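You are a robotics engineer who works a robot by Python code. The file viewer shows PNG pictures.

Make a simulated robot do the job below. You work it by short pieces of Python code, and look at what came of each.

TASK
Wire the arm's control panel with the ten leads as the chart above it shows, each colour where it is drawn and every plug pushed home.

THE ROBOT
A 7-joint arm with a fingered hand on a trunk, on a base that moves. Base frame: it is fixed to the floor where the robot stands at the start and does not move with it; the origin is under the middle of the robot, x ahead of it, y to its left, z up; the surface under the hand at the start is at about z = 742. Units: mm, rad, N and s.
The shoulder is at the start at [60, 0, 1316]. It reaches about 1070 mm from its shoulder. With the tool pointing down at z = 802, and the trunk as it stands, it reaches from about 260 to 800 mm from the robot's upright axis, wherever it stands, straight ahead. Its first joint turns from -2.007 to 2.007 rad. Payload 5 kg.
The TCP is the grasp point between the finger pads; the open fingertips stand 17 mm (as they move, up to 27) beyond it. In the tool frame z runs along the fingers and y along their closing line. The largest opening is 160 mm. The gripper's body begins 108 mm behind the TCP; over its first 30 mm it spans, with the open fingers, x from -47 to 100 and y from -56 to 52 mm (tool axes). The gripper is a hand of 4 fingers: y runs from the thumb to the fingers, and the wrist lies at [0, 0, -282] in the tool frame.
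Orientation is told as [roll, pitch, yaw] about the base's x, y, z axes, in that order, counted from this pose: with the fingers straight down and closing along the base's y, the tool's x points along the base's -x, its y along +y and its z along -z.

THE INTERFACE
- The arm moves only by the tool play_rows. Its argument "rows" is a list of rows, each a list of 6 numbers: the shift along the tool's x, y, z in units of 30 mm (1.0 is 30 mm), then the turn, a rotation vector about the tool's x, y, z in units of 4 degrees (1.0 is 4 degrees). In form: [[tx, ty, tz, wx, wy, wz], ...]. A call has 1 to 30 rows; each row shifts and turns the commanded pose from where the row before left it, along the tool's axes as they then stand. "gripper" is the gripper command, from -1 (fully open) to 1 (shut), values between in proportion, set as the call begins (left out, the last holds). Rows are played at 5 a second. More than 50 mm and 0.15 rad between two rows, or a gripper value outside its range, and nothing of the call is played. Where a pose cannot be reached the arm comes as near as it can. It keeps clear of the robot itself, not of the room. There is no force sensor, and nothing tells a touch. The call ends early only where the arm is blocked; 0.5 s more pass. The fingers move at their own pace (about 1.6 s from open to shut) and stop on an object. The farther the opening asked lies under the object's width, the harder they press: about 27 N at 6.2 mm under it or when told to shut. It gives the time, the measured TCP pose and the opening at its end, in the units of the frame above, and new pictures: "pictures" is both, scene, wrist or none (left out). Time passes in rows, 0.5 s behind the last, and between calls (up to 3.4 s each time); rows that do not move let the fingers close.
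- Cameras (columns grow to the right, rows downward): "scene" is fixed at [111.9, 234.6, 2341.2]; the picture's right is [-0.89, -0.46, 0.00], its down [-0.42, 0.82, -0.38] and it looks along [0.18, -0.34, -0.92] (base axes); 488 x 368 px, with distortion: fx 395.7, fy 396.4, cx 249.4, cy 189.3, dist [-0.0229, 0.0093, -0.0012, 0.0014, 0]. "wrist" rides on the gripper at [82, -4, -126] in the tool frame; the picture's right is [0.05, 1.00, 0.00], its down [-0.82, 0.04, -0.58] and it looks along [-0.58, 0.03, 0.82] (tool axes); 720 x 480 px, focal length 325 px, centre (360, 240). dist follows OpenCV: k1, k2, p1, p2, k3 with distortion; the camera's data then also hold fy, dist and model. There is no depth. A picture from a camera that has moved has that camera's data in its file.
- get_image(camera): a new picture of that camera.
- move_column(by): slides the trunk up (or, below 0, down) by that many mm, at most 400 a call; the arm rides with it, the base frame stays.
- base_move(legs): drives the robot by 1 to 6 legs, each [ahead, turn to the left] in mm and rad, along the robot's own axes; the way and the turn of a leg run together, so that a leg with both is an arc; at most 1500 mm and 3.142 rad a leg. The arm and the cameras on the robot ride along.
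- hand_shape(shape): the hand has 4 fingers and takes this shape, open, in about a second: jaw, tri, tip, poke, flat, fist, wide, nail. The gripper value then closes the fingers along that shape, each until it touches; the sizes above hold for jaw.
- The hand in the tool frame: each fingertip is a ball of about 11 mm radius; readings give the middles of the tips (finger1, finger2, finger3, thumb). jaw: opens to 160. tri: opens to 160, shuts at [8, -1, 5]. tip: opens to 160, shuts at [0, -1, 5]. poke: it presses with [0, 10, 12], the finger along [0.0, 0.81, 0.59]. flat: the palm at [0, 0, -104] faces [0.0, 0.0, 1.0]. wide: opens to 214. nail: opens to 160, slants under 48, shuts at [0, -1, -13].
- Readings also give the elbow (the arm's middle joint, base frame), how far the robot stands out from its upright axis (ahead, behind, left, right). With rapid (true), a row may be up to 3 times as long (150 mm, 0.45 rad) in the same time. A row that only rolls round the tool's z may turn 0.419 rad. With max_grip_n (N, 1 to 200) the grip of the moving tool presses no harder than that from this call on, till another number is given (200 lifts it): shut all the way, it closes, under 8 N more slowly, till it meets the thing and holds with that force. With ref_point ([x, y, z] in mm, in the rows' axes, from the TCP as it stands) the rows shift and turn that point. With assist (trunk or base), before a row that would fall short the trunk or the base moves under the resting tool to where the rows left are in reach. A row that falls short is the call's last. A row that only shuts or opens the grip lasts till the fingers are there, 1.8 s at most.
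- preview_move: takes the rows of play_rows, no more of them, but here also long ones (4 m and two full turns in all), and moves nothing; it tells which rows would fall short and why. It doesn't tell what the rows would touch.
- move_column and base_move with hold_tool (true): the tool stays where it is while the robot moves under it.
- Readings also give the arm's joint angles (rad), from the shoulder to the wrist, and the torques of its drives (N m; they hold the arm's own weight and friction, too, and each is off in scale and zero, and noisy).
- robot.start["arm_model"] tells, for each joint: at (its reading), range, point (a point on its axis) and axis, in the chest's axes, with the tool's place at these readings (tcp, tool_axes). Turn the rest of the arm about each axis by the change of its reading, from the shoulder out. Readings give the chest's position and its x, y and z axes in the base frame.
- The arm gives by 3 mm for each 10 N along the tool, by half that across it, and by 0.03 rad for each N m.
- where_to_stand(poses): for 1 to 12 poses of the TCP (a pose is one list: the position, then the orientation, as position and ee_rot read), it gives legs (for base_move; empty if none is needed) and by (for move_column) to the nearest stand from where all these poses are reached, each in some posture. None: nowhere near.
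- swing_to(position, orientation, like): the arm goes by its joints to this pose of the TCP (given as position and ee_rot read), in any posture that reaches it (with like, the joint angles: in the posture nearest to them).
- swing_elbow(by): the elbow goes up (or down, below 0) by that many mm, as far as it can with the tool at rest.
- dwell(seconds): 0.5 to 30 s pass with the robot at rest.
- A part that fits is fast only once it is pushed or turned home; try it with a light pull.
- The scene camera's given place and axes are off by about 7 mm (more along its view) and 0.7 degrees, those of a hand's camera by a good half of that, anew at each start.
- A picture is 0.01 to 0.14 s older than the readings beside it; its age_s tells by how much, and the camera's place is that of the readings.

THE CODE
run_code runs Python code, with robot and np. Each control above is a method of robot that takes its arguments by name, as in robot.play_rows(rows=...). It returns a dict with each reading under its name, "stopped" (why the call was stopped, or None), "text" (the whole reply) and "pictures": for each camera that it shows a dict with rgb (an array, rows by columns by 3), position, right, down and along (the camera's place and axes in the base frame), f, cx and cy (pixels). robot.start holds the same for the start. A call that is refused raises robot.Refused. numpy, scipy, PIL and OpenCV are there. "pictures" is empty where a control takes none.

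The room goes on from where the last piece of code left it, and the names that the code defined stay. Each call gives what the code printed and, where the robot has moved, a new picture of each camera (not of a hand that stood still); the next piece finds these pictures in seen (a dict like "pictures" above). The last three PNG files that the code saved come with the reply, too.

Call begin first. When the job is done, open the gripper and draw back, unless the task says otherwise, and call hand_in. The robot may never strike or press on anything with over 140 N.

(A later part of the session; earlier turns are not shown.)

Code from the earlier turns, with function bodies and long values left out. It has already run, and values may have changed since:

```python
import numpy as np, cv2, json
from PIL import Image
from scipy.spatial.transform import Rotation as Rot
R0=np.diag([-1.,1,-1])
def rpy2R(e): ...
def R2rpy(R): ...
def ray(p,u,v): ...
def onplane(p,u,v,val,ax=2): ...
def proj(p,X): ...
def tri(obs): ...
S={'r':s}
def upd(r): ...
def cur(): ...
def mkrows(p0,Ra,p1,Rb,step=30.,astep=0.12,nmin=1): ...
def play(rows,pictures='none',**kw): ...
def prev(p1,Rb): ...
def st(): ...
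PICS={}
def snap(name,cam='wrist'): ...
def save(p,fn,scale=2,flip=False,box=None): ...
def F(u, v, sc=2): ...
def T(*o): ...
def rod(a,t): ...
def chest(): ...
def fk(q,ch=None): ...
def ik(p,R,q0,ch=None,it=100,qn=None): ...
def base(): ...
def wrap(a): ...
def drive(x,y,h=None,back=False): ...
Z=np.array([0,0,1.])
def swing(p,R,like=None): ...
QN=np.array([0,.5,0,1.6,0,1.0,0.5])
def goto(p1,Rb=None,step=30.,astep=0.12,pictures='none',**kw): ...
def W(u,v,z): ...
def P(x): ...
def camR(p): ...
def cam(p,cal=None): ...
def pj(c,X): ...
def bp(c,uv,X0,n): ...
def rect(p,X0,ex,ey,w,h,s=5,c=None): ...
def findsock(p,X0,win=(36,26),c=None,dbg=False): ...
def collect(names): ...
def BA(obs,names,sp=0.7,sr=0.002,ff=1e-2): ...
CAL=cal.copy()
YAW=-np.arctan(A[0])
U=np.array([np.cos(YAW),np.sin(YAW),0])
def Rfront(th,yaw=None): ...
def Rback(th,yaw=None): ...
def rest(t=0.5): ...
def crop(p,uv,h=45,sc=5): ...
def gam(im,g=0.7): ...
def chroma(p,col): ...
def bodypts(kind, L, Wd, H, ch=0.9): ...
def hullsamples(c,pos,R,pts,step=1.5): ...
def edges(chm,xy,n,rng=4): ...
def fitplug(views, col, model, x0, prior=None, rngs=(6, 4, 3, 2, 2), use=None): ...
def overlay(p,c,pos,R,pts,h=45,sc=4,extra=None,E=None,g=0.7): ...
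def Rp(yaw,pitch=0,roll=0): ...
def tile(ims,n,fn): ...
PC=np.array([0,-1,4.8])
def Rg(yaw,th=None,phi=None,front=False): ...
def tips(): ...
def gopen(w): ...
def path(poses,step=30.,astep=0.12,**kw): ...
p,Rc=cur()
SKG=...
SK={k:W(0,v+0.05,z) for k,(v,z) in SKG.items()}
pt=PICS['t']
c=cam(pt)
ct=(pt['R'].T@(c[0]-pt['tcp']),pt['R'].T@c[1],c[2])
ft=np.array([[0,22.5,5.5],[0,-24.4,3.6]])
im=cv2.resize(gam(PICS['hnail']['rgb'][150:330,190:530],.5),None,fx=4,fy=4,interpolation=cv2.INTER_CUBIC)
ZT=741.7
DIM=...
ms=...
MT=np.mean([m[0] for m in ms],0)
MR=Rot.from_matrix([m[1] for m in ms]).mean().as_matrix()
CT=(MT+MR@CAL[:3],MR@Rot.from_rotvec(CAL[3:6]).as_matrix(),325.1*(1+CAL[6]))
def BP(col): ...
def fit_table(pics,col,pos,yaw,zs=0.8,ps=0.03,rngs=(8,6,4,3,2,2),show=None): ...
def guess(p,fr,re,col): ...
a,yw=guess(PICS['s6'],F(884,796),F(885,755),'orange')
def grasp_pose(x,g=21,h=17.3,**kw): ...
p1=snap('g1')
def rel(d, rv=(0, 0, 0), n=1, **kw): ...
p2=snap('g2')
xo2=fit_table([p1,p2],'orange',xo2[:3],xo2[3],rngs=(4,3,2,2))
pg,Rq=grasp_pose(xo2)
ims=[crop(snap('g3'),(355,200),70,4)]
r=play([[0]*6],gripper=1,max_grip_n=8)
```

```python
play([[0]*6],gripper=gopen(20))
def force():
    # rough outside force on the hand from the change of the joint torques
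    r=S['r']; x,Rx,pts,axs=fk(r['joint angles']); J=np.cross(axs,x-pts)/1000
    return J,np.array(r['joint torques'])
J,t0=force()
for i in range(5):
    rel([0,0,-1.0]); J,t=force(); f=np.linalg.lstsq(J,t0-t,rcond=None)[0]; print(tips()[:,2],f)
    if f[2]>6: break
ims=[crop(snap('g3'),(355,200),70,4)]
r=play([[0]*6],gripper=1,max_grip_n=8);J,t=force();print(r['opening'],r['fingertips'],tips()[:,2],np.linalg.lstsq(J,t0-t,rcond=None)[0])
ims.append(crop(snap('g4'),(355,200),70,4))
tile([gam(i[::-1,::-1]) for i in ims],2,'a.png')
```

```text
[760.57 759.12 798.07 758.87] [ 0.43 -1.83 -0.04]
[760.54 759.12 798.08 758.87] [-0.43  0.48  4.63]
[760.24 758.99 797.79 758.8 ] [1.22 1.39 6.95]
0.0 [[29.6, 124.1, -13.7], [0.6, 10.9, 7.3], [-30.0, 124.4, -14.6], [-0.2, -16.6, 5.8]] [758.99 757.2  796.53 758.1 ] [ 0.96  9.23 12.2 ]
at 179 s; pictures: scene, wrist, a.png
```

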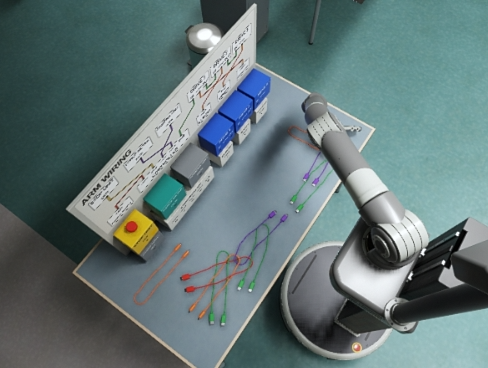

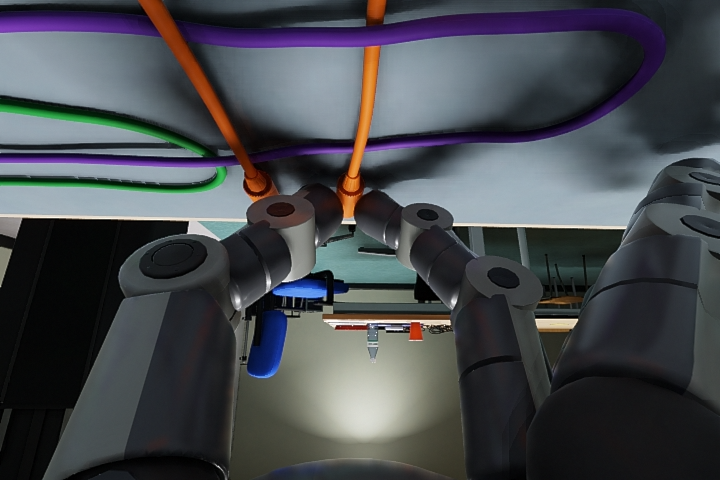

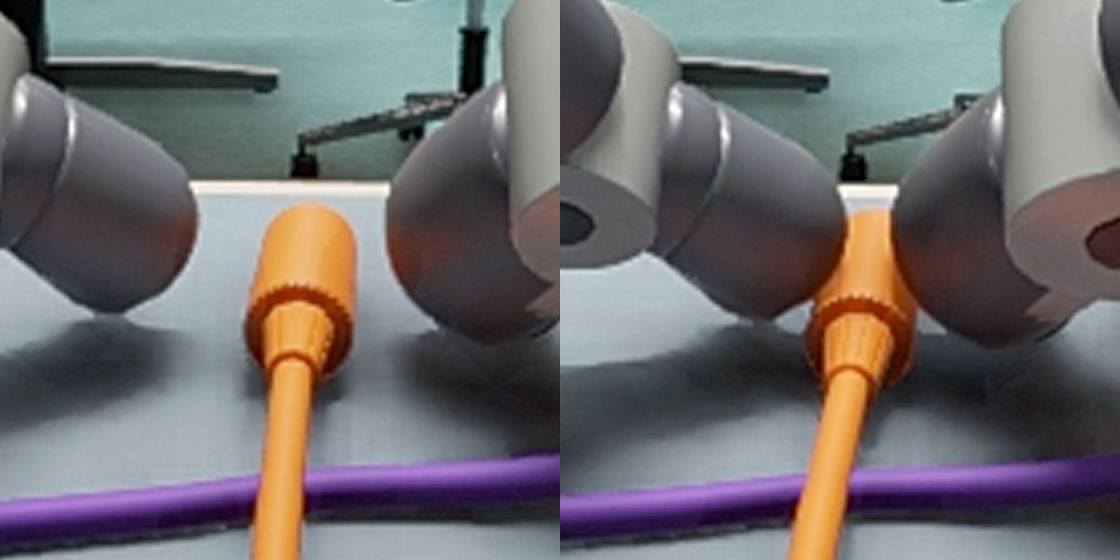

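```python
ims=[]
r=rel([0,0,8],n=2);print(r['opening'],r['fingertips'],tips()[:,2]);ims.append(crop(snap('g5'),(355,200),70,4))
r=rel([0,0,15],n=3);print(r['opening'],r['fingertips'],tips()[:,2]);ims.append(crop(snap('g6'),(355,200),70,4))
r=rest(2);print(r['opening'],r['fingertips'],tips()[:,2]);ims.append(crop(snap('g7'),(355,200),70,4))
tile([gam(i[::-1,::-1]) for i in ims],3,'a.png')
```

```text
0.0 [[29.7, 112.3, -5.0], [0.4, 6.1, 4.7], [-29.9, 106.7, -2.0], [-0.1, -12.6, 4.1]] [757.56 763.42 791.74 763.4 ]
0.0 [[30.1, 96.1, 4.4], [0.4, 6.1, 4.7], [-29.3, 95.8, 2.9], [0.5, -12.1, 2.9]] [763.43 777.62 801.25 778.19]
0.0 [[30.4, 94.1, 4.1], [0.4, 6.1, 4.7], [-30.1, 93.5, 3.8], [0.0, -11.1, 3.3]] [763.29 777.52 800.83 778.13]
at 184 s; pictures: scene, wrist, a.png
```

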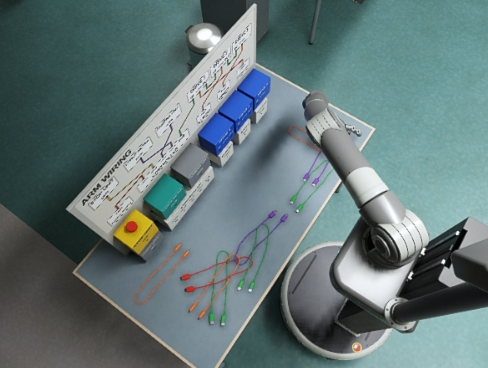

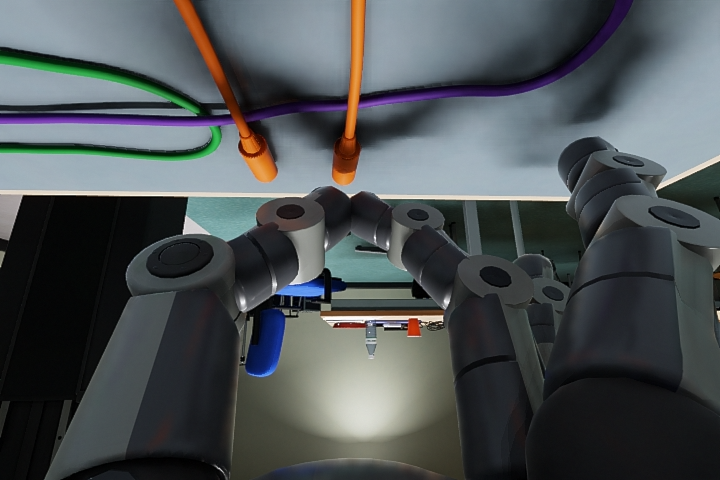

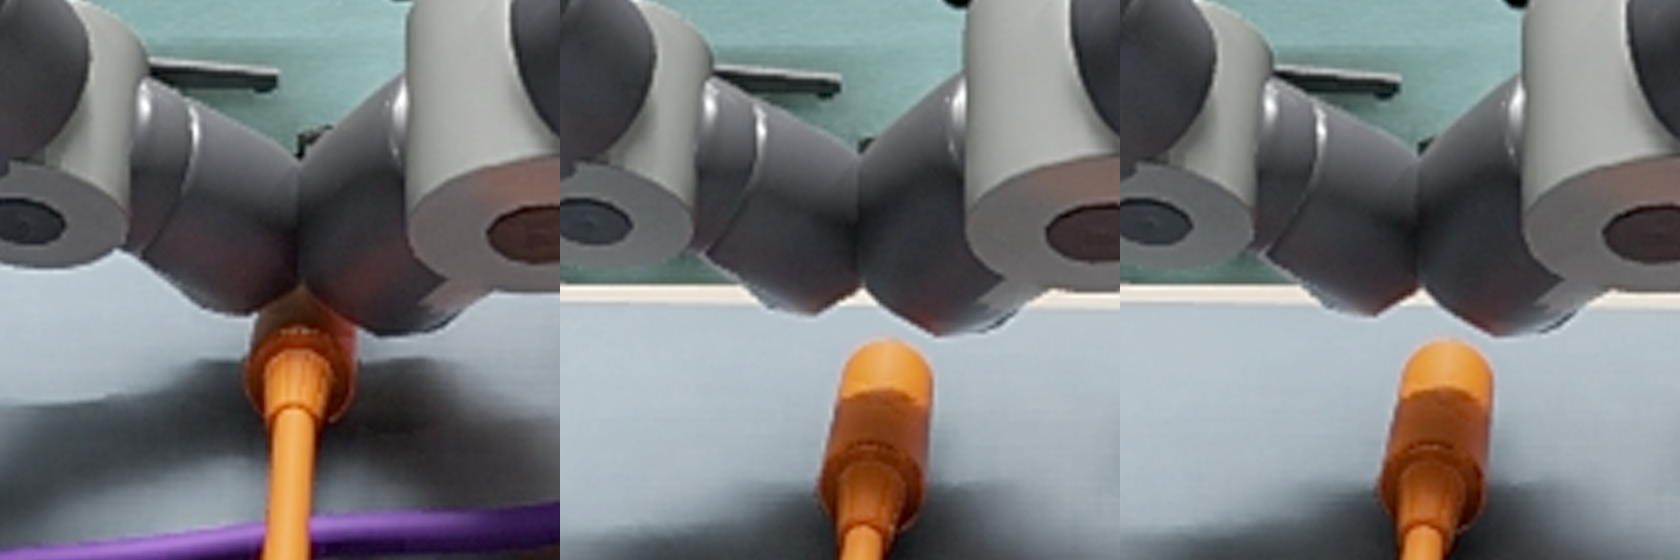

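```python
rel([0,0,60],n=3)
r=play([[0]*6]*3,gripper=1,max_grip_n=200);print(r['opening'],r['fingertips'])
r=upd(robot.hand_shape(shape='nail'))
for g,f in [(gopen(22),200),(1,5),(1,12),(1,200),(gopen(22),200)]:
    r=play([[0]*6],gripper=g,max_grip_n=f); r=rest(1.5);print(g,f,r['opening'],r['fingertips'])
    if g==1 and f==5: pa=snap('n1')
pb=snap('n2')
tile([gam(crop(p,(355,225),70,5)[::-1,::-1],.6) for p in (pa,pb)],2,'a.png')
```

```text
0.0 [[30.4, 94.1, 4.1], [-0.1, 5.4, 4.0], [-29.2, 95.9, 4.4], [0.2, -9.7, 3.2]]
0.725 200 21.9 [[29.2, 124.3, -15.4], [0.1, 20.3, -12.4], [-29.8, 123.4, -14.0], [-0.3, -22.9, -14.3]]
1 5 0.0 [[29.5, 100.5, 1.6], [-0.4, 6.7, -11.7], [-29.6, 104.6, -0.6], [0.6, -12.5, -14.6]]
1 12 0.0 [[30.1, 93.8, 3.9], [-0.4, 6.7, -11.7], [-30.1, 94.7, 4.8], [0.6, -12.5, -14.6]]
1 200 0.0 [[29.8, 94.1, 4.7], [-0.3, 5.1, -13.4], [-29.5, 95.2, 4.7], [-0.3, -10.7, -14.7]]
0.725 200 21.6 [[30.0, 124.1, -14.1], [0.0, 22.2, -11.4], [-30.0, 123.8, -14.1], [0.4, -24.5, -14.0]]
at 202 s; pictures: scene, wrist, a.png
```

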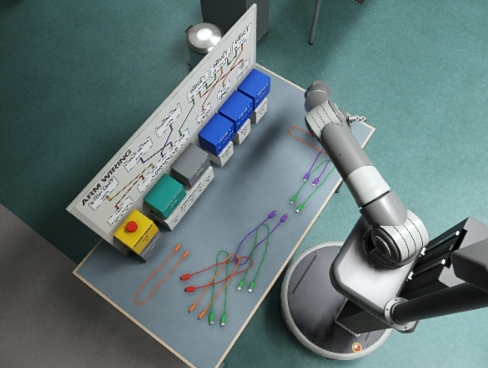

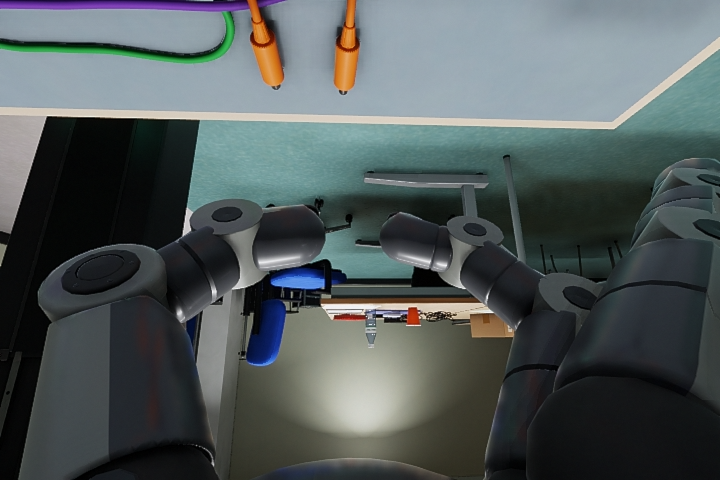

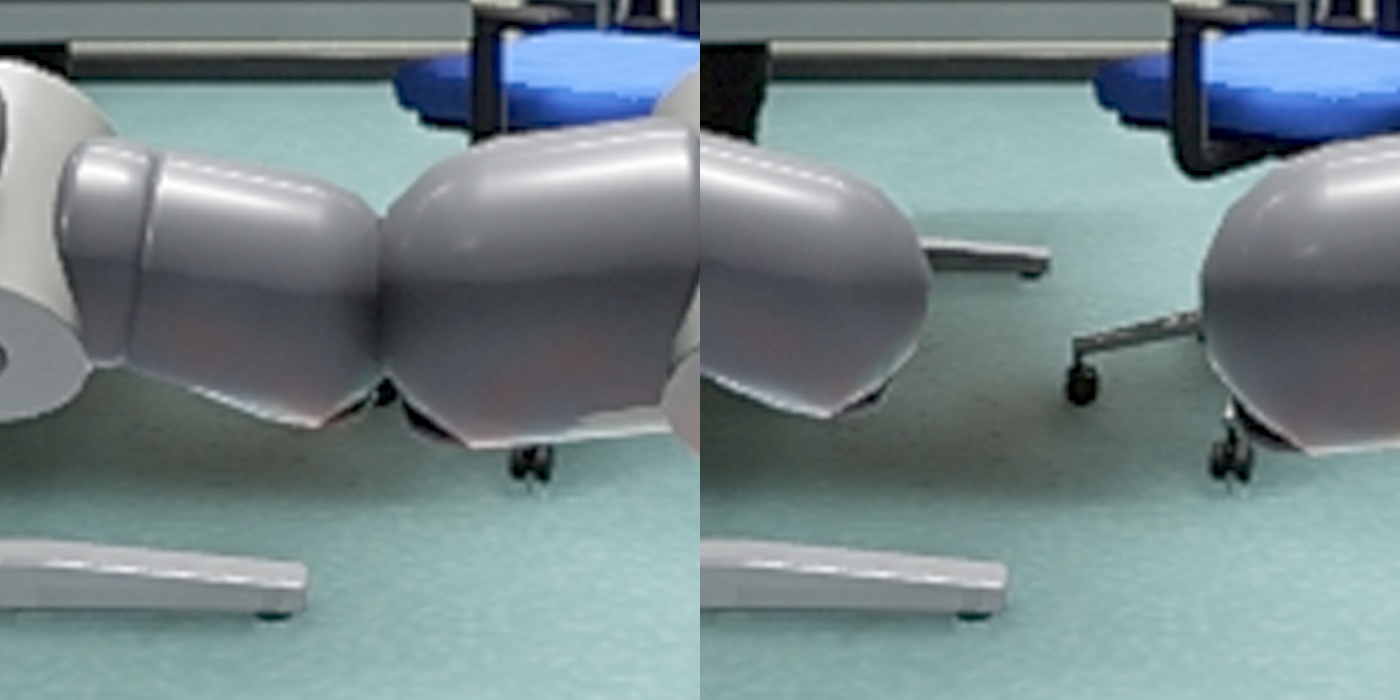

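```python
PCN=np.array([0,-1.2,-12.8])
def Rn(yaw,th,phi=0,beta=0):
    return Rot.from_euler('z',yaw+beta).as_matrix()@Rot.from_euler('y',-th).as_matrix()@R0@Rot.from_euler('x',-phi).as_matrix()
def npose(x,R,g=21,h=14):
    c=np.array([x[0],x[1],ZT+h])-g*np.array([np.cos(x[3]),np.sin(x[3]),0]); return c-R@PCN
def extf(t0):
    J,t=force(); return np.linalg.lstsq(J,t0-t,rcond=None)[0]
xo2=fit_table([pb],'orange',xo2[:3],xo2[3])
R=Rn(xo2[3],np.radians(8),np.radians(3)); pg=npose(xo2,R)
goto(pg+Z*30,R);rest();p1=snap('g1');xo2=fit_table([pb,p1],'orange',xo2[:3],xo2[3]);pg=npose(xo2,R)
goto(pg+Z*4,R);t0=force()[1];print(tips()[:,2])
for i in range(8):
    rel([0,0,-1.2]); f=extf(t0); print(tips()[:,2],f)
    if f[2]>3: break
ims=[crop(snap('g3'),(355,215),70,4)]
for w_ in (12,8,4):
    r=play([[0]*6]*2,gripper=gopen(w_));print(r['opening'],r['fingertips'],tips()[:,2],extf(t0))
    ims.append(crop(snap('g4'),(355,215),70,4))
tile([gam(i[::-1,::-1]) for i in ims],2,'a.png')
```

```text
plug orange P [-421.16 -460.73  745.73] yaw 176.2 pitch,roll [-0.16 -0.02] n 76 med 0.1
plug orange P [-419.58 -460.4   747.61] yaw 176.0 pitch,roll [ -0.41 -21.63] n 158 med 0.3
[766.71 762.   773.93 762.58]
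[766.8  761.92 773.89 762.83] [-1.28 -0.53  2.8 ]
[765.94 761.69 773.09 762.88] [-1.1  -0.77  5.29]
10.8 [[30.1, 124.4, -14.2], [-0.3, 16.9, -11.8], [-30.2, 124.1, -14.0], [-0.5, -19.8, -13.7]] [763.7  760.41 771.6  760.61] [-0.46 -0.3   2.38]
7.3 [[30.1, 124.4, -14.2], [-0.2, 10.5, -15.0], [-30.7, 123.7, -15.4], [-0.2, -17.6, -14.2]] [766.45 765.23 775.79 762.94] [ 0.7  -1.65  2.91]
4.0 [[29.4, 123.1, -13.0], [-0.5, 10.5, -14.3], [-30.7, 123.7, -15.4], [0.5, -16.4, -12.8]] [765.7  764.97 775.95 761.95] [ 0.71 -1.13  4.15]
at 210 s; pictures: scene, wrist, a.png
```

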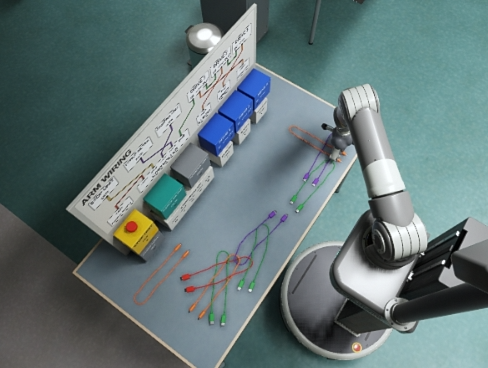

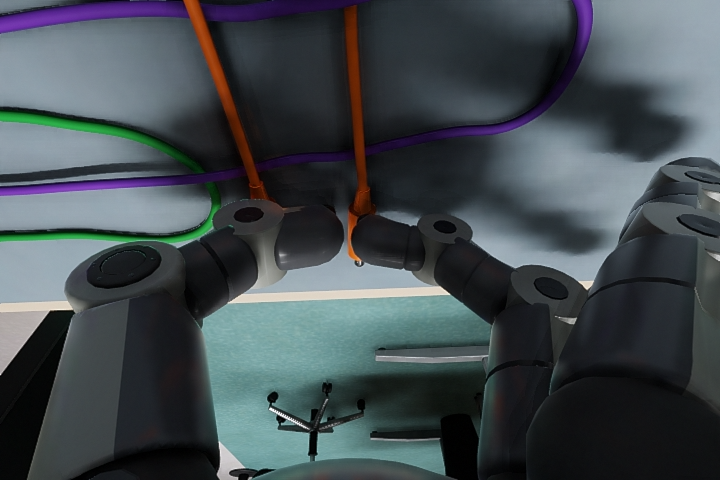

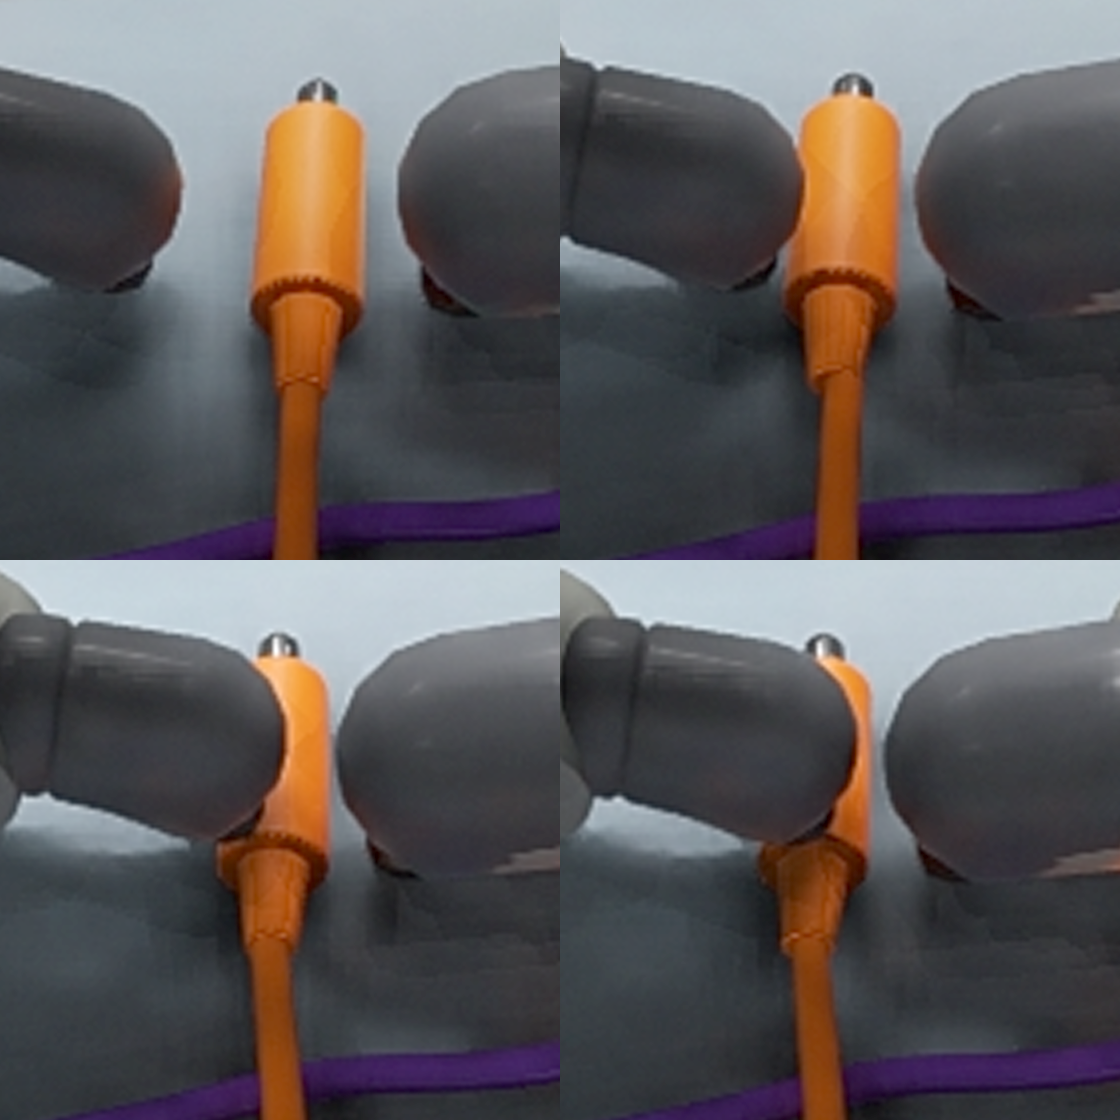

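```python
play([[0]*6],gripper=gopen(22)); rel([0,0,70],n=4); st()
p0,_=cur()
path([(p0,Rn(YAW+np.pi+np.pi/2,0)),(p0,Rn(xo2[3]+np.pi,0,np.radians(3)))]);rest();st()
p1=snap('g1');save(p1,'a.png',2,True)
xo2=fit_table([p1],'orange',xo2[:3],xo2[3],rngs=(14,10,6,4,3,2),show='b.png')
```

```text
pos [133.9, -687.6, 815.9] rot [0.058, -0.138, 2.945] open 23.5 q [0.677, 1.121, -0.293, 1.644, 0.143, 0.55, 0.426] t 214.4
pos [133.6, -687.3, 815.6] rot [0.053, -0.002, -0.201] open 23.5 q [1.349, 1.157, 0.454, 1.653, -0.949, 0.653, -2.098] t 220.7
plug orange P [-419.71 -463.28  747.6 ] yaw 175.7 pitch,roll [0.15 0.02] n 70 med 0.08
at 221 s; pictures: scene, wrist, a.png, b.png
```

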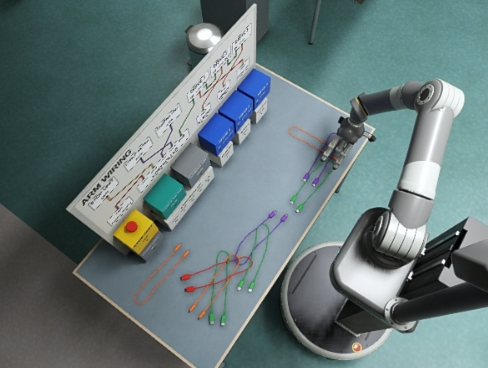

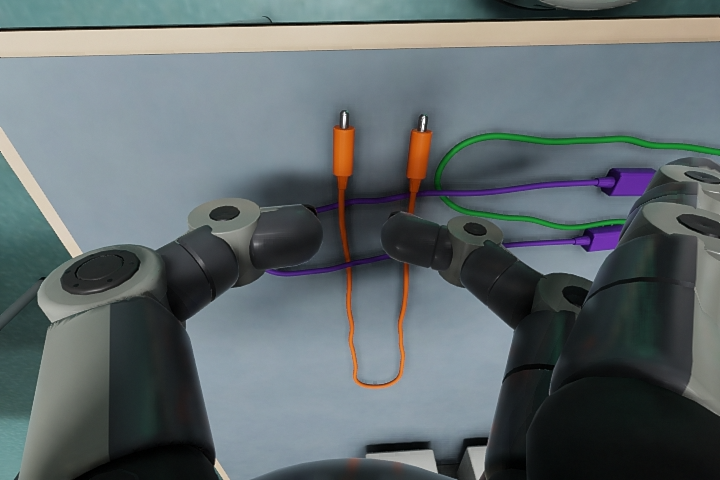

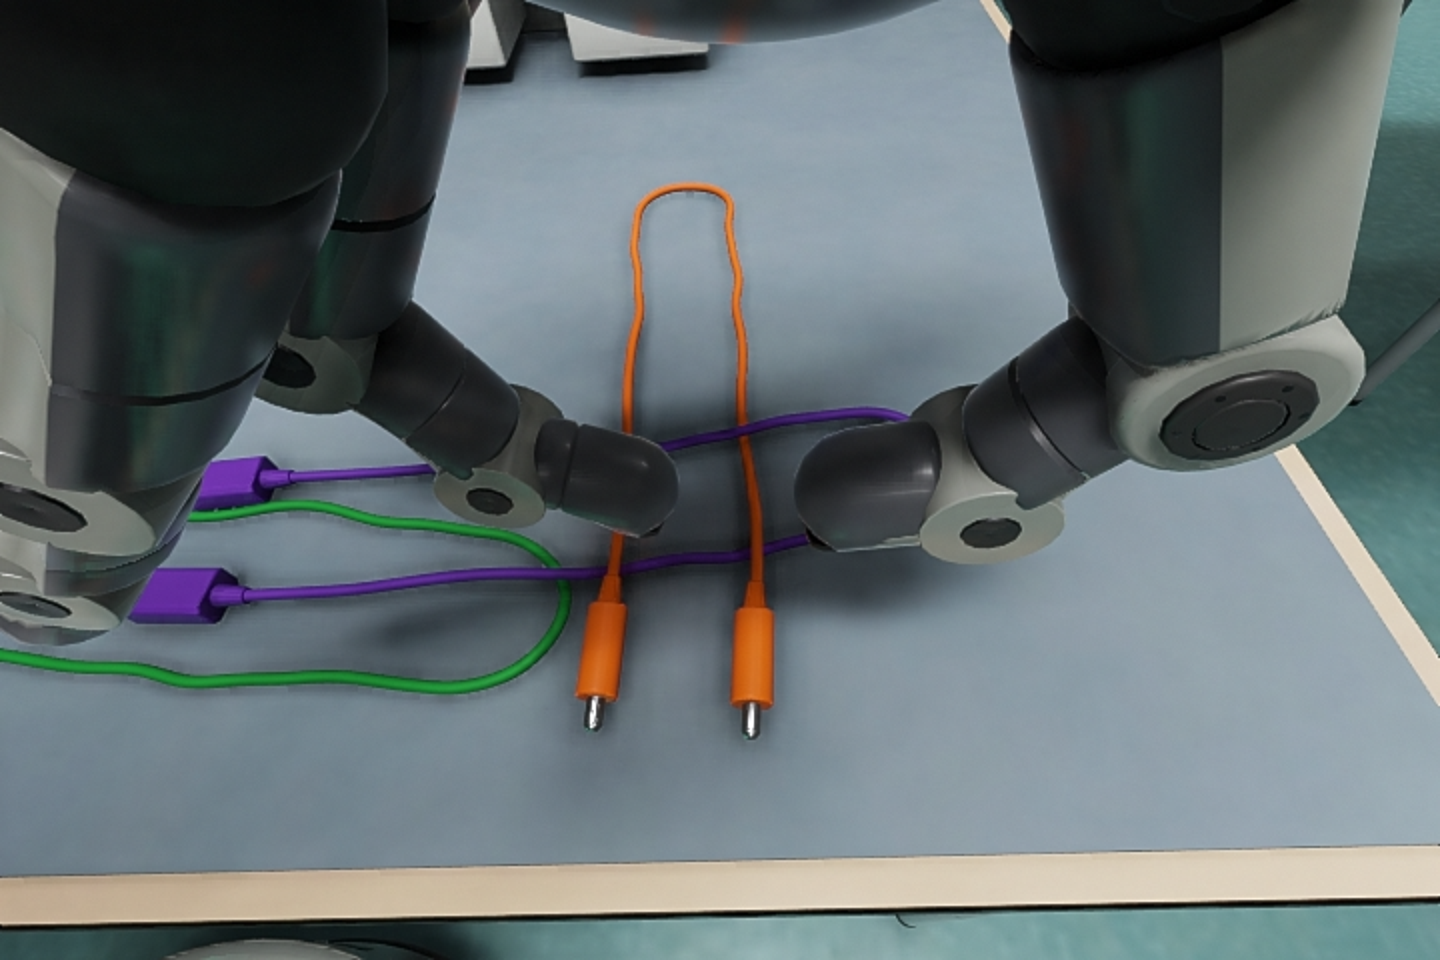

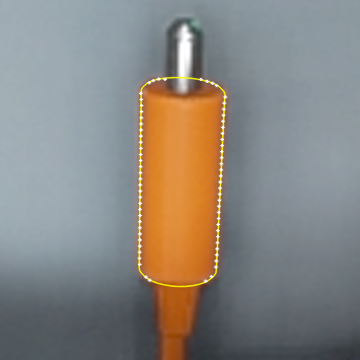

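```python
R=Rn(xo2[3]+np.pi,0,np.radians(3)); pg=npose(xo2,R,g=18)
goto(pg+Z*15,R);goto(pg+Z*7,R);t0=force()[1];print(tips()[:,2])
for i in range(10):
    rel([0,0,-1.2]); f=extf(t0); print(tips()[:,2],f)
    if f[2]>3: break
ims=[crop(snap('g3'),(355,215),70,4)]
for w_ in (12,7,3):
    r=play([[0]*6]*2,gripper=gopen(w_));print(r['opening'],r['fingertips'],tips()[:,2],extf(t0))
    ims.append(crop(snap('g4'),(355,215),70,4))
tile([gam(i[::-1,::-1]) for i in ims],2,'a.png')
```

```text
[769.84 762.31 772.31 762.46]
[769.24 761.71 771.71 761.86] [-0.18  0.17  0.39]
[766.34 758.81 768.81 758.96] [-0.48  1.04  1.91]
[764.84 757.31 767.31 757.46] [-0.17  0.41  0.72]
[764.47 756.91 766.88 757.06] [-0.36  0.27  1.03]
[764.17 757.76 766.58 756.76] [-0.49  1.07  3.77]
13.0 [[29.3, 119.7, -10.4], [-0.3, 20.2, -10.6], [-30.6, 124.2, -14.9], [0.1, -18.8, -14.1]] [761.74 756.33 766.61 757.61] [-0.41 -0.11  4.8 ]
7.1 [[29.2, 107.3, -0.5], [-0.4, 12.5, -12.9], [-30.6, 104.8, -1.0], [0.3, -16.5, -13.9]] [750.23 756.93 750.58 756.19] [0.11 1.06 3.67]
3.6 [[29.5, 102.4, 0.2], [-0.4, 14.0, -12.3], [-29.7, 101.8, 1.3], [0.6, -14.3, -13.0]] [752.46 758.84 751.32 757.58] [0.15 4.43 7.18]
at 229 s; pictures: scene, wrist, a.png
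```

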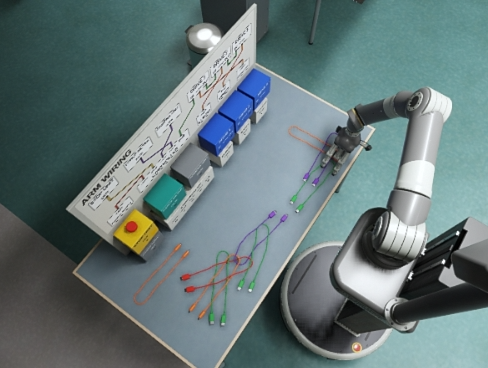

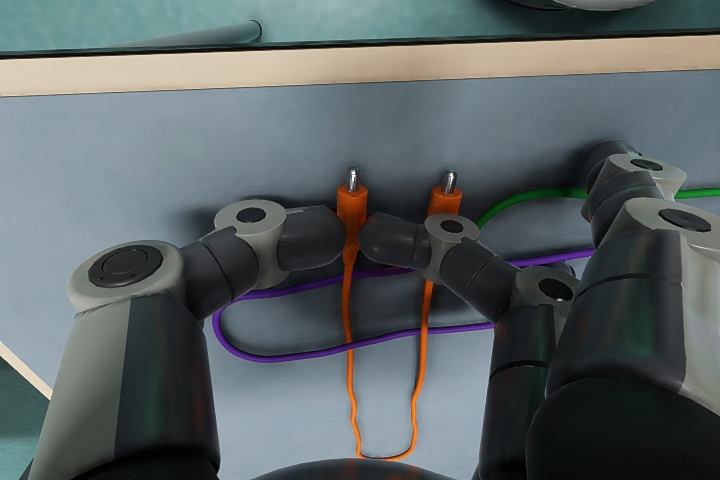

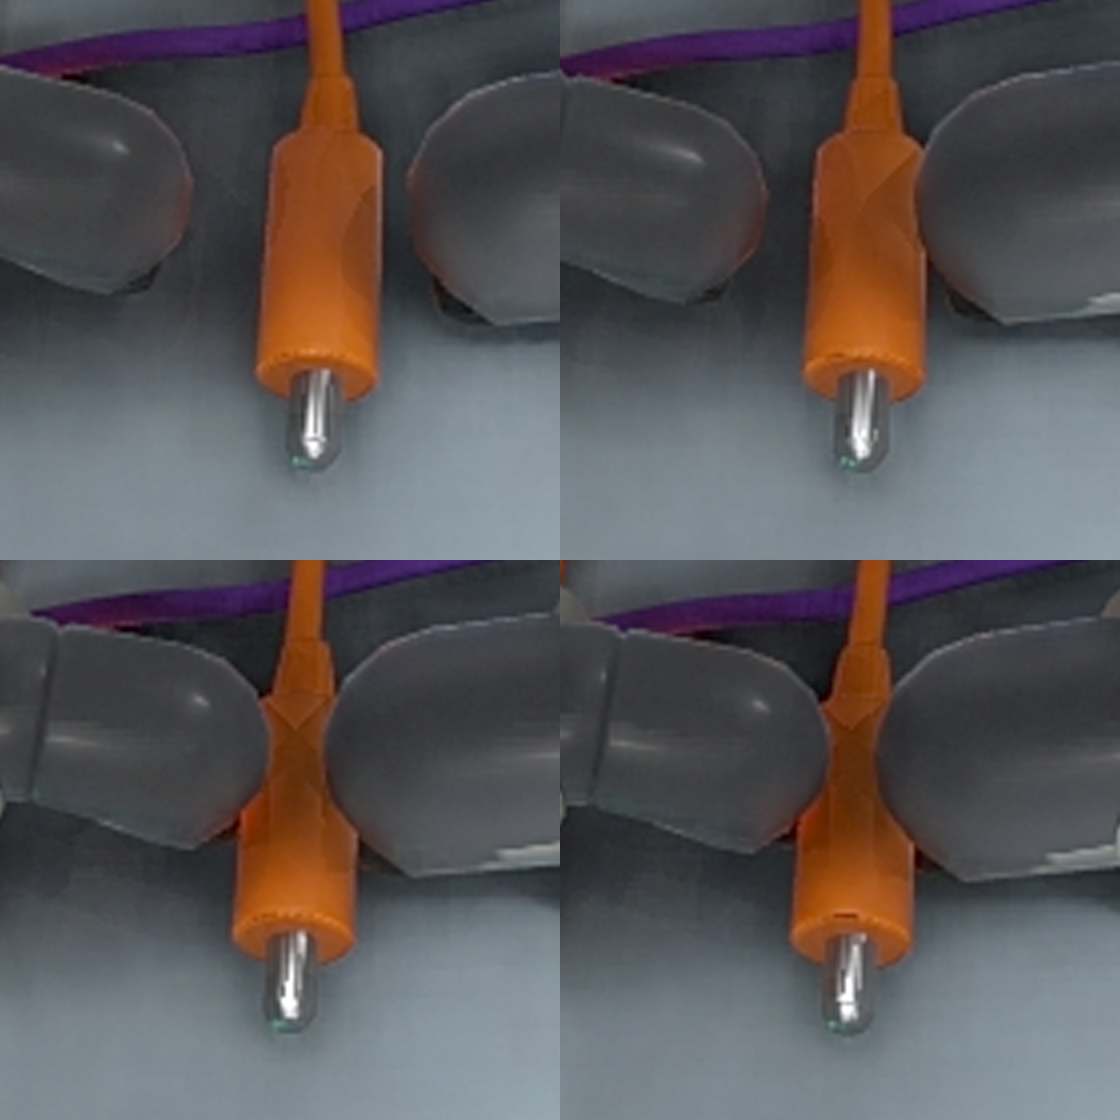

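```python
ims=[]
r=rel([0,0,8],n=2);print(r['opening'],r['fingertips'],tips()[:,2]);ims.append(crop(snap('g5'),(355,215),70,4))
r=rel([0,0,20],n=3);print(r['opening'],r['fingertips'],tips()[:,2]);ims.append(crop(snap('g6'),(355,215),70,4))
r=rest(3);print(r['opening'],r['fingertips'],tips()[:,2]);ims.append(crop(snap('g7'),(355,215),70,4))
tile([gam(i[::-1,::-1]) for i in ims],3,'a.png')
```

```text
3.0 [[29.6, 95.3, 3.4], [0.0, 11.9, -12.5], [-30.6, 95.7, 3.5], [0.6, -14.3, -13.0]] [753.28 764.46 753.32 763.46]
2.7 [[30.0, 96.3, 3.6], [0.0, 11.9, -12.5], [-30.6, 95.1, 4.4], [0.6, -14.3, -13.0]] [774.38 786.01 773.57 785.12]
2.7 [[30.0, 96.3, 3.6], [0.0, 11.9, -12.5], [-30.6, 95.1, 4.4], [0.6, -14.3, -13.0]] [773.88 785.51 773.07 784.62]
at 234 s; pictures: scene, wrist, a.png
```

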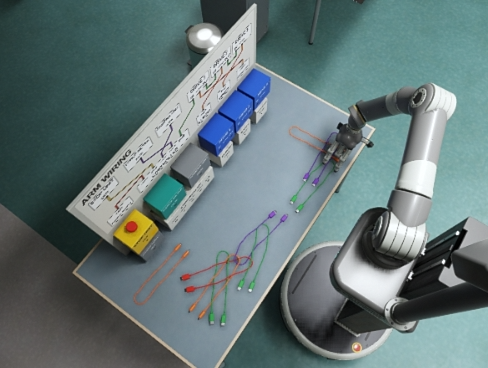

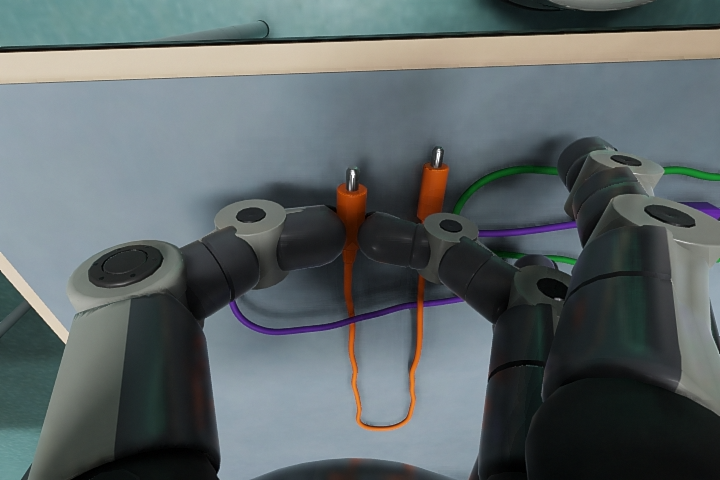

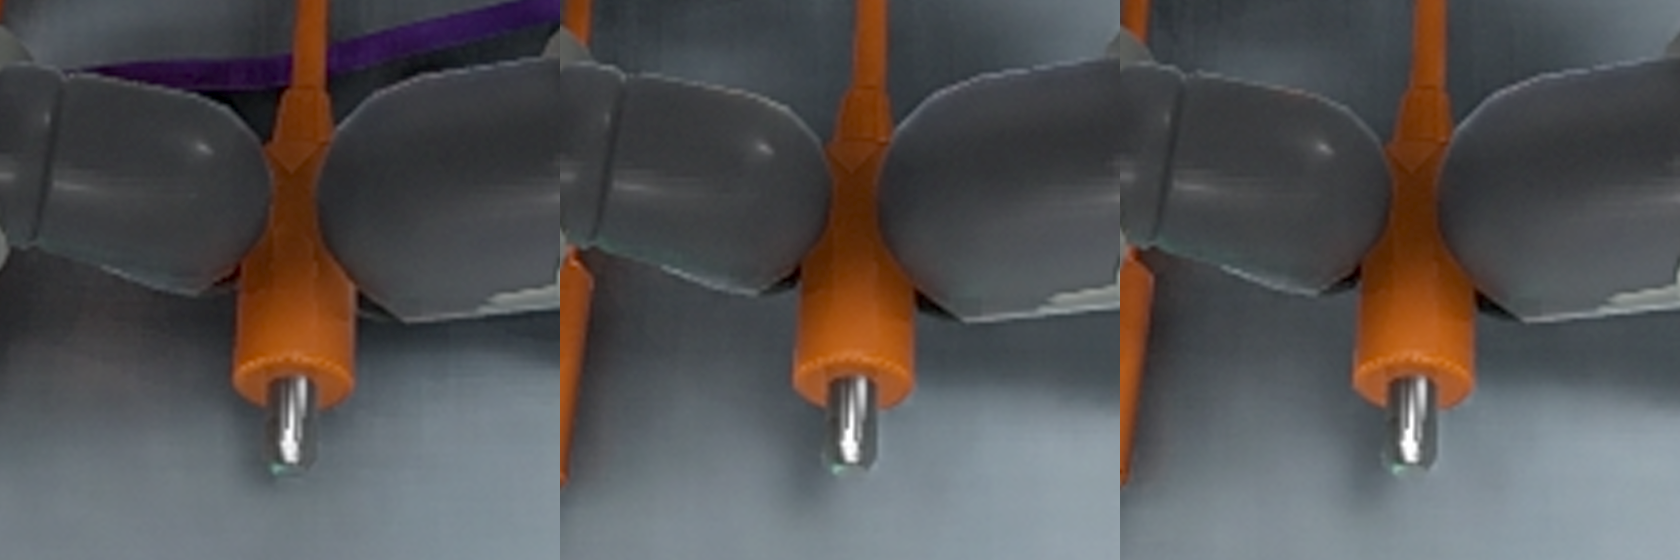

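```python
p=PICS['g7'];c=cam(p)
for uv in [(5,52),(360,40),(715,31),(5,265),(60,338)]: print(uv,P(bp(c,uv,Z*ZT,Z)))
c=cam(PICS['s6'])
for uv in [(1169,876),(600,843),(10,808),(1162,610)]: print(uv,P(bp(c,F(*uv),Z*ZT,Z)))
c=cam(PICS['s4'])
for uv in [(118,817),(600,848),(1400,897),(143,645)]: print(uv,P(bp(c,F(*uv),Z*ZT,Z)))
print(prev(W(-430,-560,775),Rn(YAW+np.pi/2,0)))
for v in (-580,-300,0,300):
  for q0 in (QN,QN*[1,1,1,1,1,-1,1],QN+[0,0,0,0,0,0,2]):
    q,e=ik(W(-430,v,755),Rfront(np.radians(68),YAW-np.pi/2),q0,qn=q0);print(v,q,round(e,3),fk(q)[2][3])
```

```text
(5, 52) [-469.46 -594.1   741.7 ]
(360, 40) [-469.59 -455.07  741.7 ]
(715, 31) [-468.65 -306.43  741.7 ]
(5, 265) [-365.37 -660.85  741.7 ]
(60, 338) [-300.11 -665.93  741.7 ]
(1169, 876) [-465.81 -666.64  741.7 ]
(600, 843) [-466.38 -259.58  741.7 ]
(10, 808) [-466.46  191.7   741.7 ]
(1162, 610) [-279.9  -668.53  741.7 ]
(118, 817) [-466.2   624.99  741.7 ]
(600, 848) [-466.64  365.22  741.7 ]
(1400, 897) [-466.15  -48.27  741.7 ]
(143, 645) [-375.89  625.23  741.7 ]
would fall short: row 4, 5, 6 (row 4: joint 7 at its end (1 is at the shoulder); short by 8.0 mm and 0.157 rad; another posture of the arm reaches the last pose; with assist the robot looks for a place from which the rows are in reach)
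fingertips at the last pose, as now bent (base frame): [[-7.0, -796.0, 770.0], [79.0, -777.0, 786.0], [0.0, -737.0, 771.0], [106.0, -781.0, 787.0]]
-580 [ 0.21  1.77 -0.59  1.61  1.31 -0.81  2.3 ] 0.0 [ 232.95 -347.76 1186.36]
-580 [ 0.82  1.57 -0.02  1.61  1.15 -1.43  2.03] 0.0 [ 113.52 -519.3  1254.87]
-580 [-0.27  2.23 -1.01  1.61  0.95 -0.14  2.97] 0.0 [ 181.45 -194.31 1040.5 ]
-300 [-0.6   1.77 -0.43  1.91  2.07 -0.64  2.09] 0.0 [ 226.26  -48.35 1184.77]
-300 [-0.12  1.63 -0.13  1.91  1.82 -1.23  2.35] 0.0 [ 272.1  -212.57 1234.96]
-300 [-1.46  2.29 -0.71  1.91  1.08  0.65  2.97] 0.0 [ -23.79   51.53 1016.98]
0 [-1.92  2.25 -0.97  1.66  0.65  1.62  2.97] 0.041 [-146.28   82.72 1036.32]
0 [-0.62  1.58  0.14  1.66  2.57 -1.48  2.18] 0.0 [ 224.3   -14.82 1251.4 ]
0 [-1.92  2.25 -0.97  1.66  0.65  1.62  2.97] 0.041 [-146.28   82.72 1036.32]
300 [-1.45  2.18 -1.51  0.53  0.05  2.59  2.97] 0.0 [   3.94   92.09 1073.11]
300 [-1.92  2.24  1.67  0.06  2.51 -2.74  1.3 ] 2.112 [-220.5    83.69 1058.85]
300 [-1.45  2.18 -1.51  0.53  0.05  2.59  2.97] 0.0 [   3.94   92.09 1073.11]
at 234 s; pictures: scene, wrist
```

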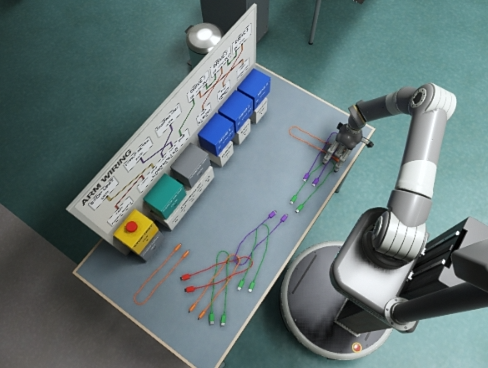

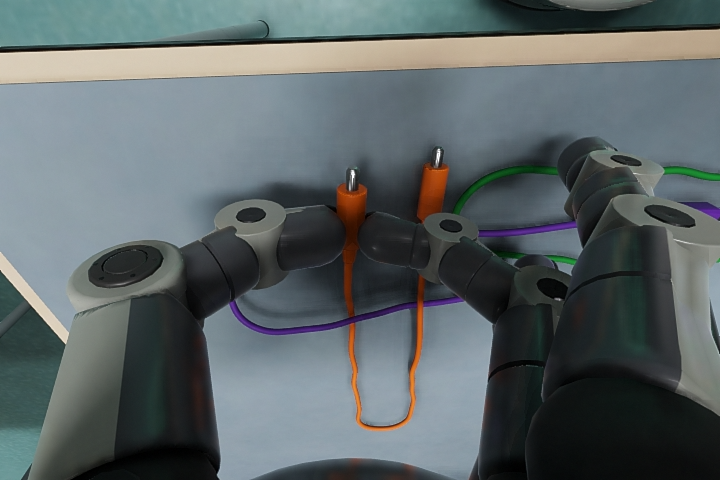

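```python
def pinch(pc=PCN):
    p,R=cur(); return p+R@pc
R=Rn(YAW+np.radians(20),0,np.radians(11))
goto(W(-385,-545,785)-R@PCN,R,step=15);st()
t0=force()[1]
goto(W(-385,-545,ZT+21)-R@PCN,R,step=10);print(tips()[:,2],extf(t0))
rel([0,0,-2]);print(tips()[:,2],extf(t0))
play([[0]*6]*3,gripper=gopen(24));rel([0,0,70],n=4)
p0,_=cur()
path([(p0,Rn(YAW-np.pi/2,0)),(p0,Rn(YAW-np.pi,0)),(p0,Rn(YAW-1.5*np.pi,0)),(p0,Rn(YAW+np.radians(20),0))],astep=0.14);rest();st()
p1=snap('g1')
```

```text
pos [136.8, -766.1, 771.9] rot [0.197, 0.009, 0.22] open 2.7 q [1.328, 1.466, 0.536, 1.066, -0.974, 1.138, -2.955] t 235.3
[764.83 764.73 764.06 760.25] [ 0.33 -0.59 -0.28]
[763.34 763.41 762.57 758.98] [-0.38 -0.03  1.44]
pos [134.9, -767.7, 816.8] rot [0.0, -0.003, 0.217] open 23.8 q [0.595, 1.319, -0.672, 1.414, 0.789, 0.911, 2.477] t 250.7
at 251 s; pictures: scene, wrist
```

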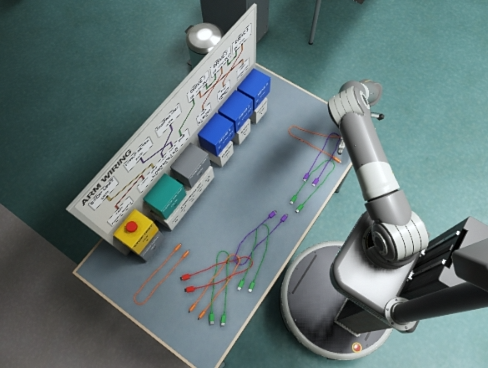

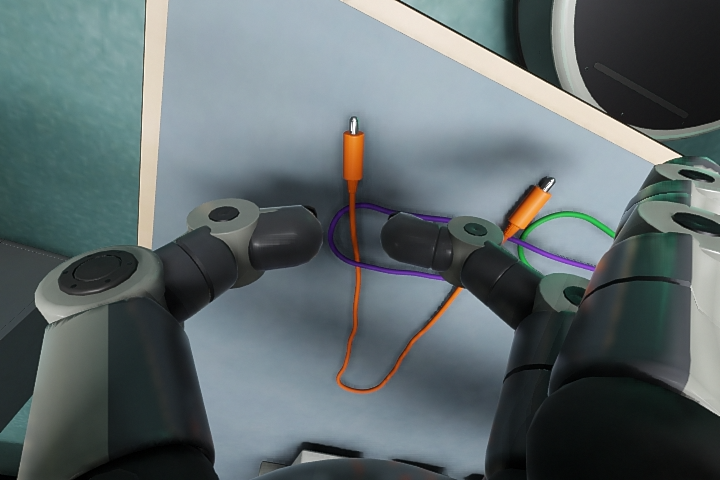

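```python
UE=-467.
def touchdown(t0,fz=2.5,n=8,d=1.0,verbose=False):
    for i in range(n):
        f=extf(t0)
        if verbose: print(tips()[:,2],f)
        if f[2]>fz: return True
        rel([0,0,-d])
    return False
def nailpick(col,x,flip=True,g=17,phi=1.5,fn='a.png',refit=True,close=None,lift=25,beta=0):
    wd=DIM[col][2]
    R=Rn(x[3]+np.pi*flip+beta,0,np.radians(phi)); ims=[]
    play([[0]*6],gripper=gopen(wd+11))
    if refit:
        goto(npose(x,R,g)+Z*35,R);rest();p=snap('np')
        x=fit_table([p],col,x[:3],x[3],rngs=(8,6,4,3,2)); ims.append(overlay(p,cam(p),x[:3],Rp(*x[3:6]),BP(col),h=60))
        R=Rn(x[3]+np.pi*flip+beta,0,np.radians(phi))
    pg=npose(x,R,g,15)
    goto(pg+Z*12,R);goto(pg+Z*4,R);t0=force()[1]
    goto(pg+Z*1,R,step=2)
    ok=touchdown(t0,n=4); print('down',ok,tips()[:,2],extf(t0))
    ims.append(gam(crop(snap('np1'),(355,215),60,4)))
    close=(2.5 if DIM[col][0]=='cyl' else wd-8) if close is None else close
    Rc=cur()[1]; up=list(Rc.T@Z*lift/5/30)+[0,0,0]
    r=play([[0]*6]*3+[[float(v) for v in up]]*5,gripper=gopen(close))
    print('held',r['opening'],r['fingertips'][1],r['fingertips'][3]); ims.append(gam(crop(snap('np2'),(355,215),60,4)))
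    tile(ims,3,fn); return x
a,yw=guess(p1,(353,135),(353,180),'orange'); x=fit_table([p1],'orange',a,yw)
x=nailpick('orange',x)
```

```text
plug orange P [-402.85 -548.81  747.54] yaw -159.0 pitch,roll [ 0.23 -0.01] n 68 med 0.12
plug orange P [-402.61 -549.79  746.59] yaw -159.1 pitch,roll [0.04 0.  ] n 82 med 0.06
down False [759.28 754.47 761.67 755.83] [0.38 0.98 2.06]
held 2.5 [0.1, 10.3, -11.8] [0.2, -17.2, -13.6]
at 259 s; pictures: scene, wrist, a.png
```

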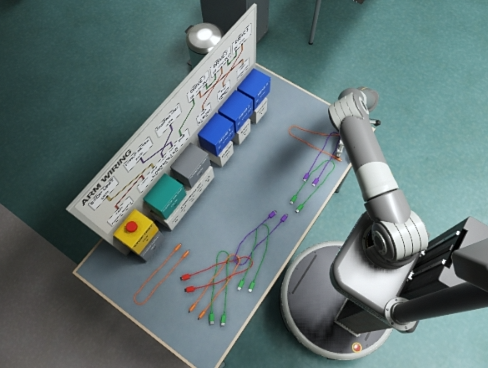

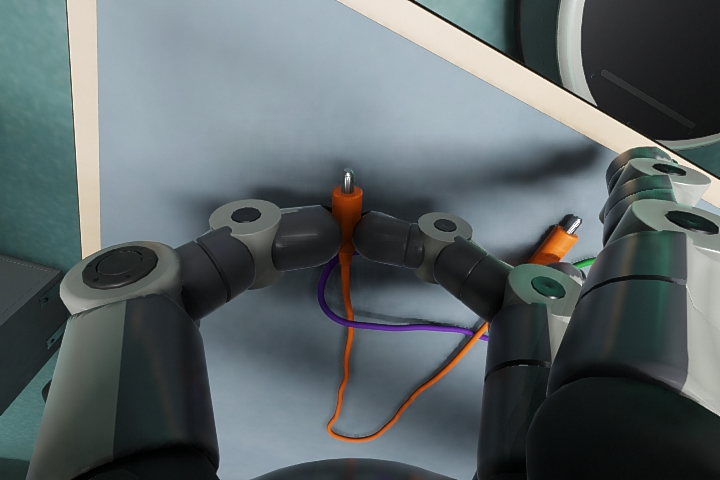

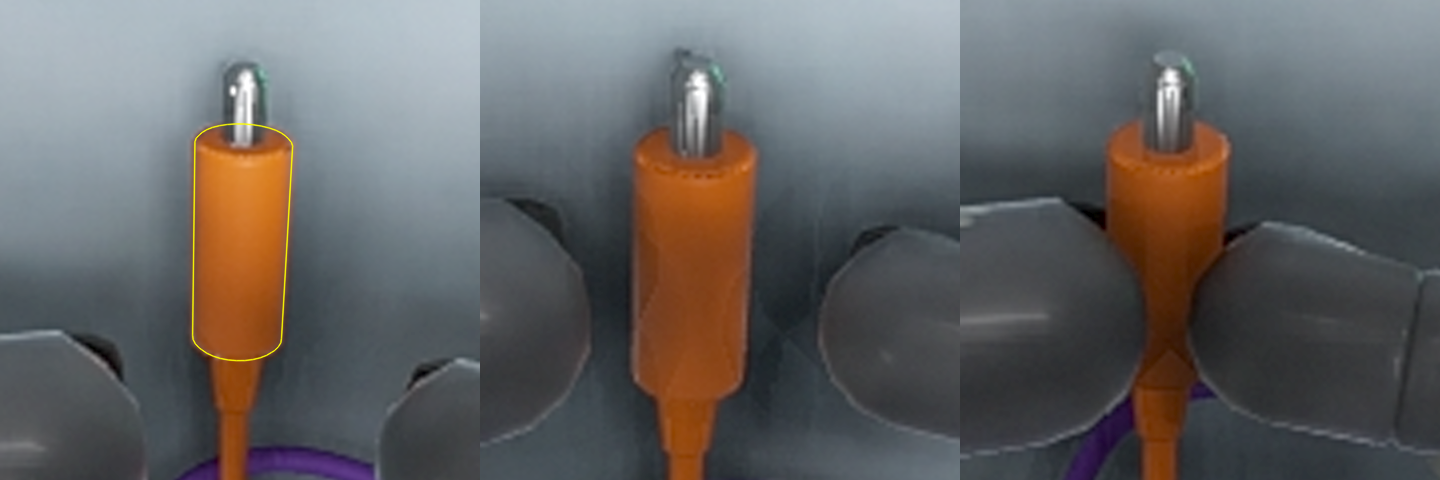

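```python
r=rest(1);print(r['fingertips'],r['opening'])
R=Rn(YAW+np.pi/2,0,np.radians(1.5))
path([(W(-440,-560,780)-R@PCN,Rn(YAW+np.radians(70),0,np.radians(4))),(W(-445,-610,775)-R@PCN,R)],step=15);st();print(S['r']['fingertips'])
t0=force()[1]
goto(W(-445,-610,ZT+17)-R@PCN,R,step=6);touchdown(t0,n=3,verbose=True)
play([[0]*6]*3,gripper=gopen(24));rel([0,0,70],n=4);rest()
p1=snap('g1'); x=fit_table([p1],'orange',W(-445,-628,0),YAW-np.pi/2,rngs=(12,8,6,4,3,2),show='a.png');st()
```

```text
[[30.3, 98.3, 3.7], [0.1, 10.3, -11.8], [-30.3, 94.8, 5.5], [0.3, -16.0, -13.3]] 2.4
pos [65.0, -825.9, 762.0] rot [0.023, 0.001, 1.44] open 0.9 q [0.918, 1.407, -0.422, 1.161, 0.421, 0.824, 1.428] t 263.4
[[29.9, 93.8, 5.4], [-0.2, 10.3, -11.4], [-30.2, 94.0, 5.2], [0.3, -16.0, -13.3]]
[743.18 758.13 743.46 759.43] [ 0.18 -0.35 -0.68]
[742.88 757.83 742.68 759.13] [ 0.31 -0.13  0.09]
[741.38 756.33 741.18 757.63] [ 0.79 -1.12 -1.51]
plug orange P [-449.34 -626.23  745.86] yaw -110.3 pitch,roll [ 0.05 -0.05] n 68 med 0.1
pos [67.3, -829.7, 813.3] rot [0.025, -0.007, 1.44] open 23.5 q [0.894, 1.307, -0.449, 1.23, 0.394, 0.878, 1.41] t 269.3
at 269 s; pictures: scene, wrist, a.png
```

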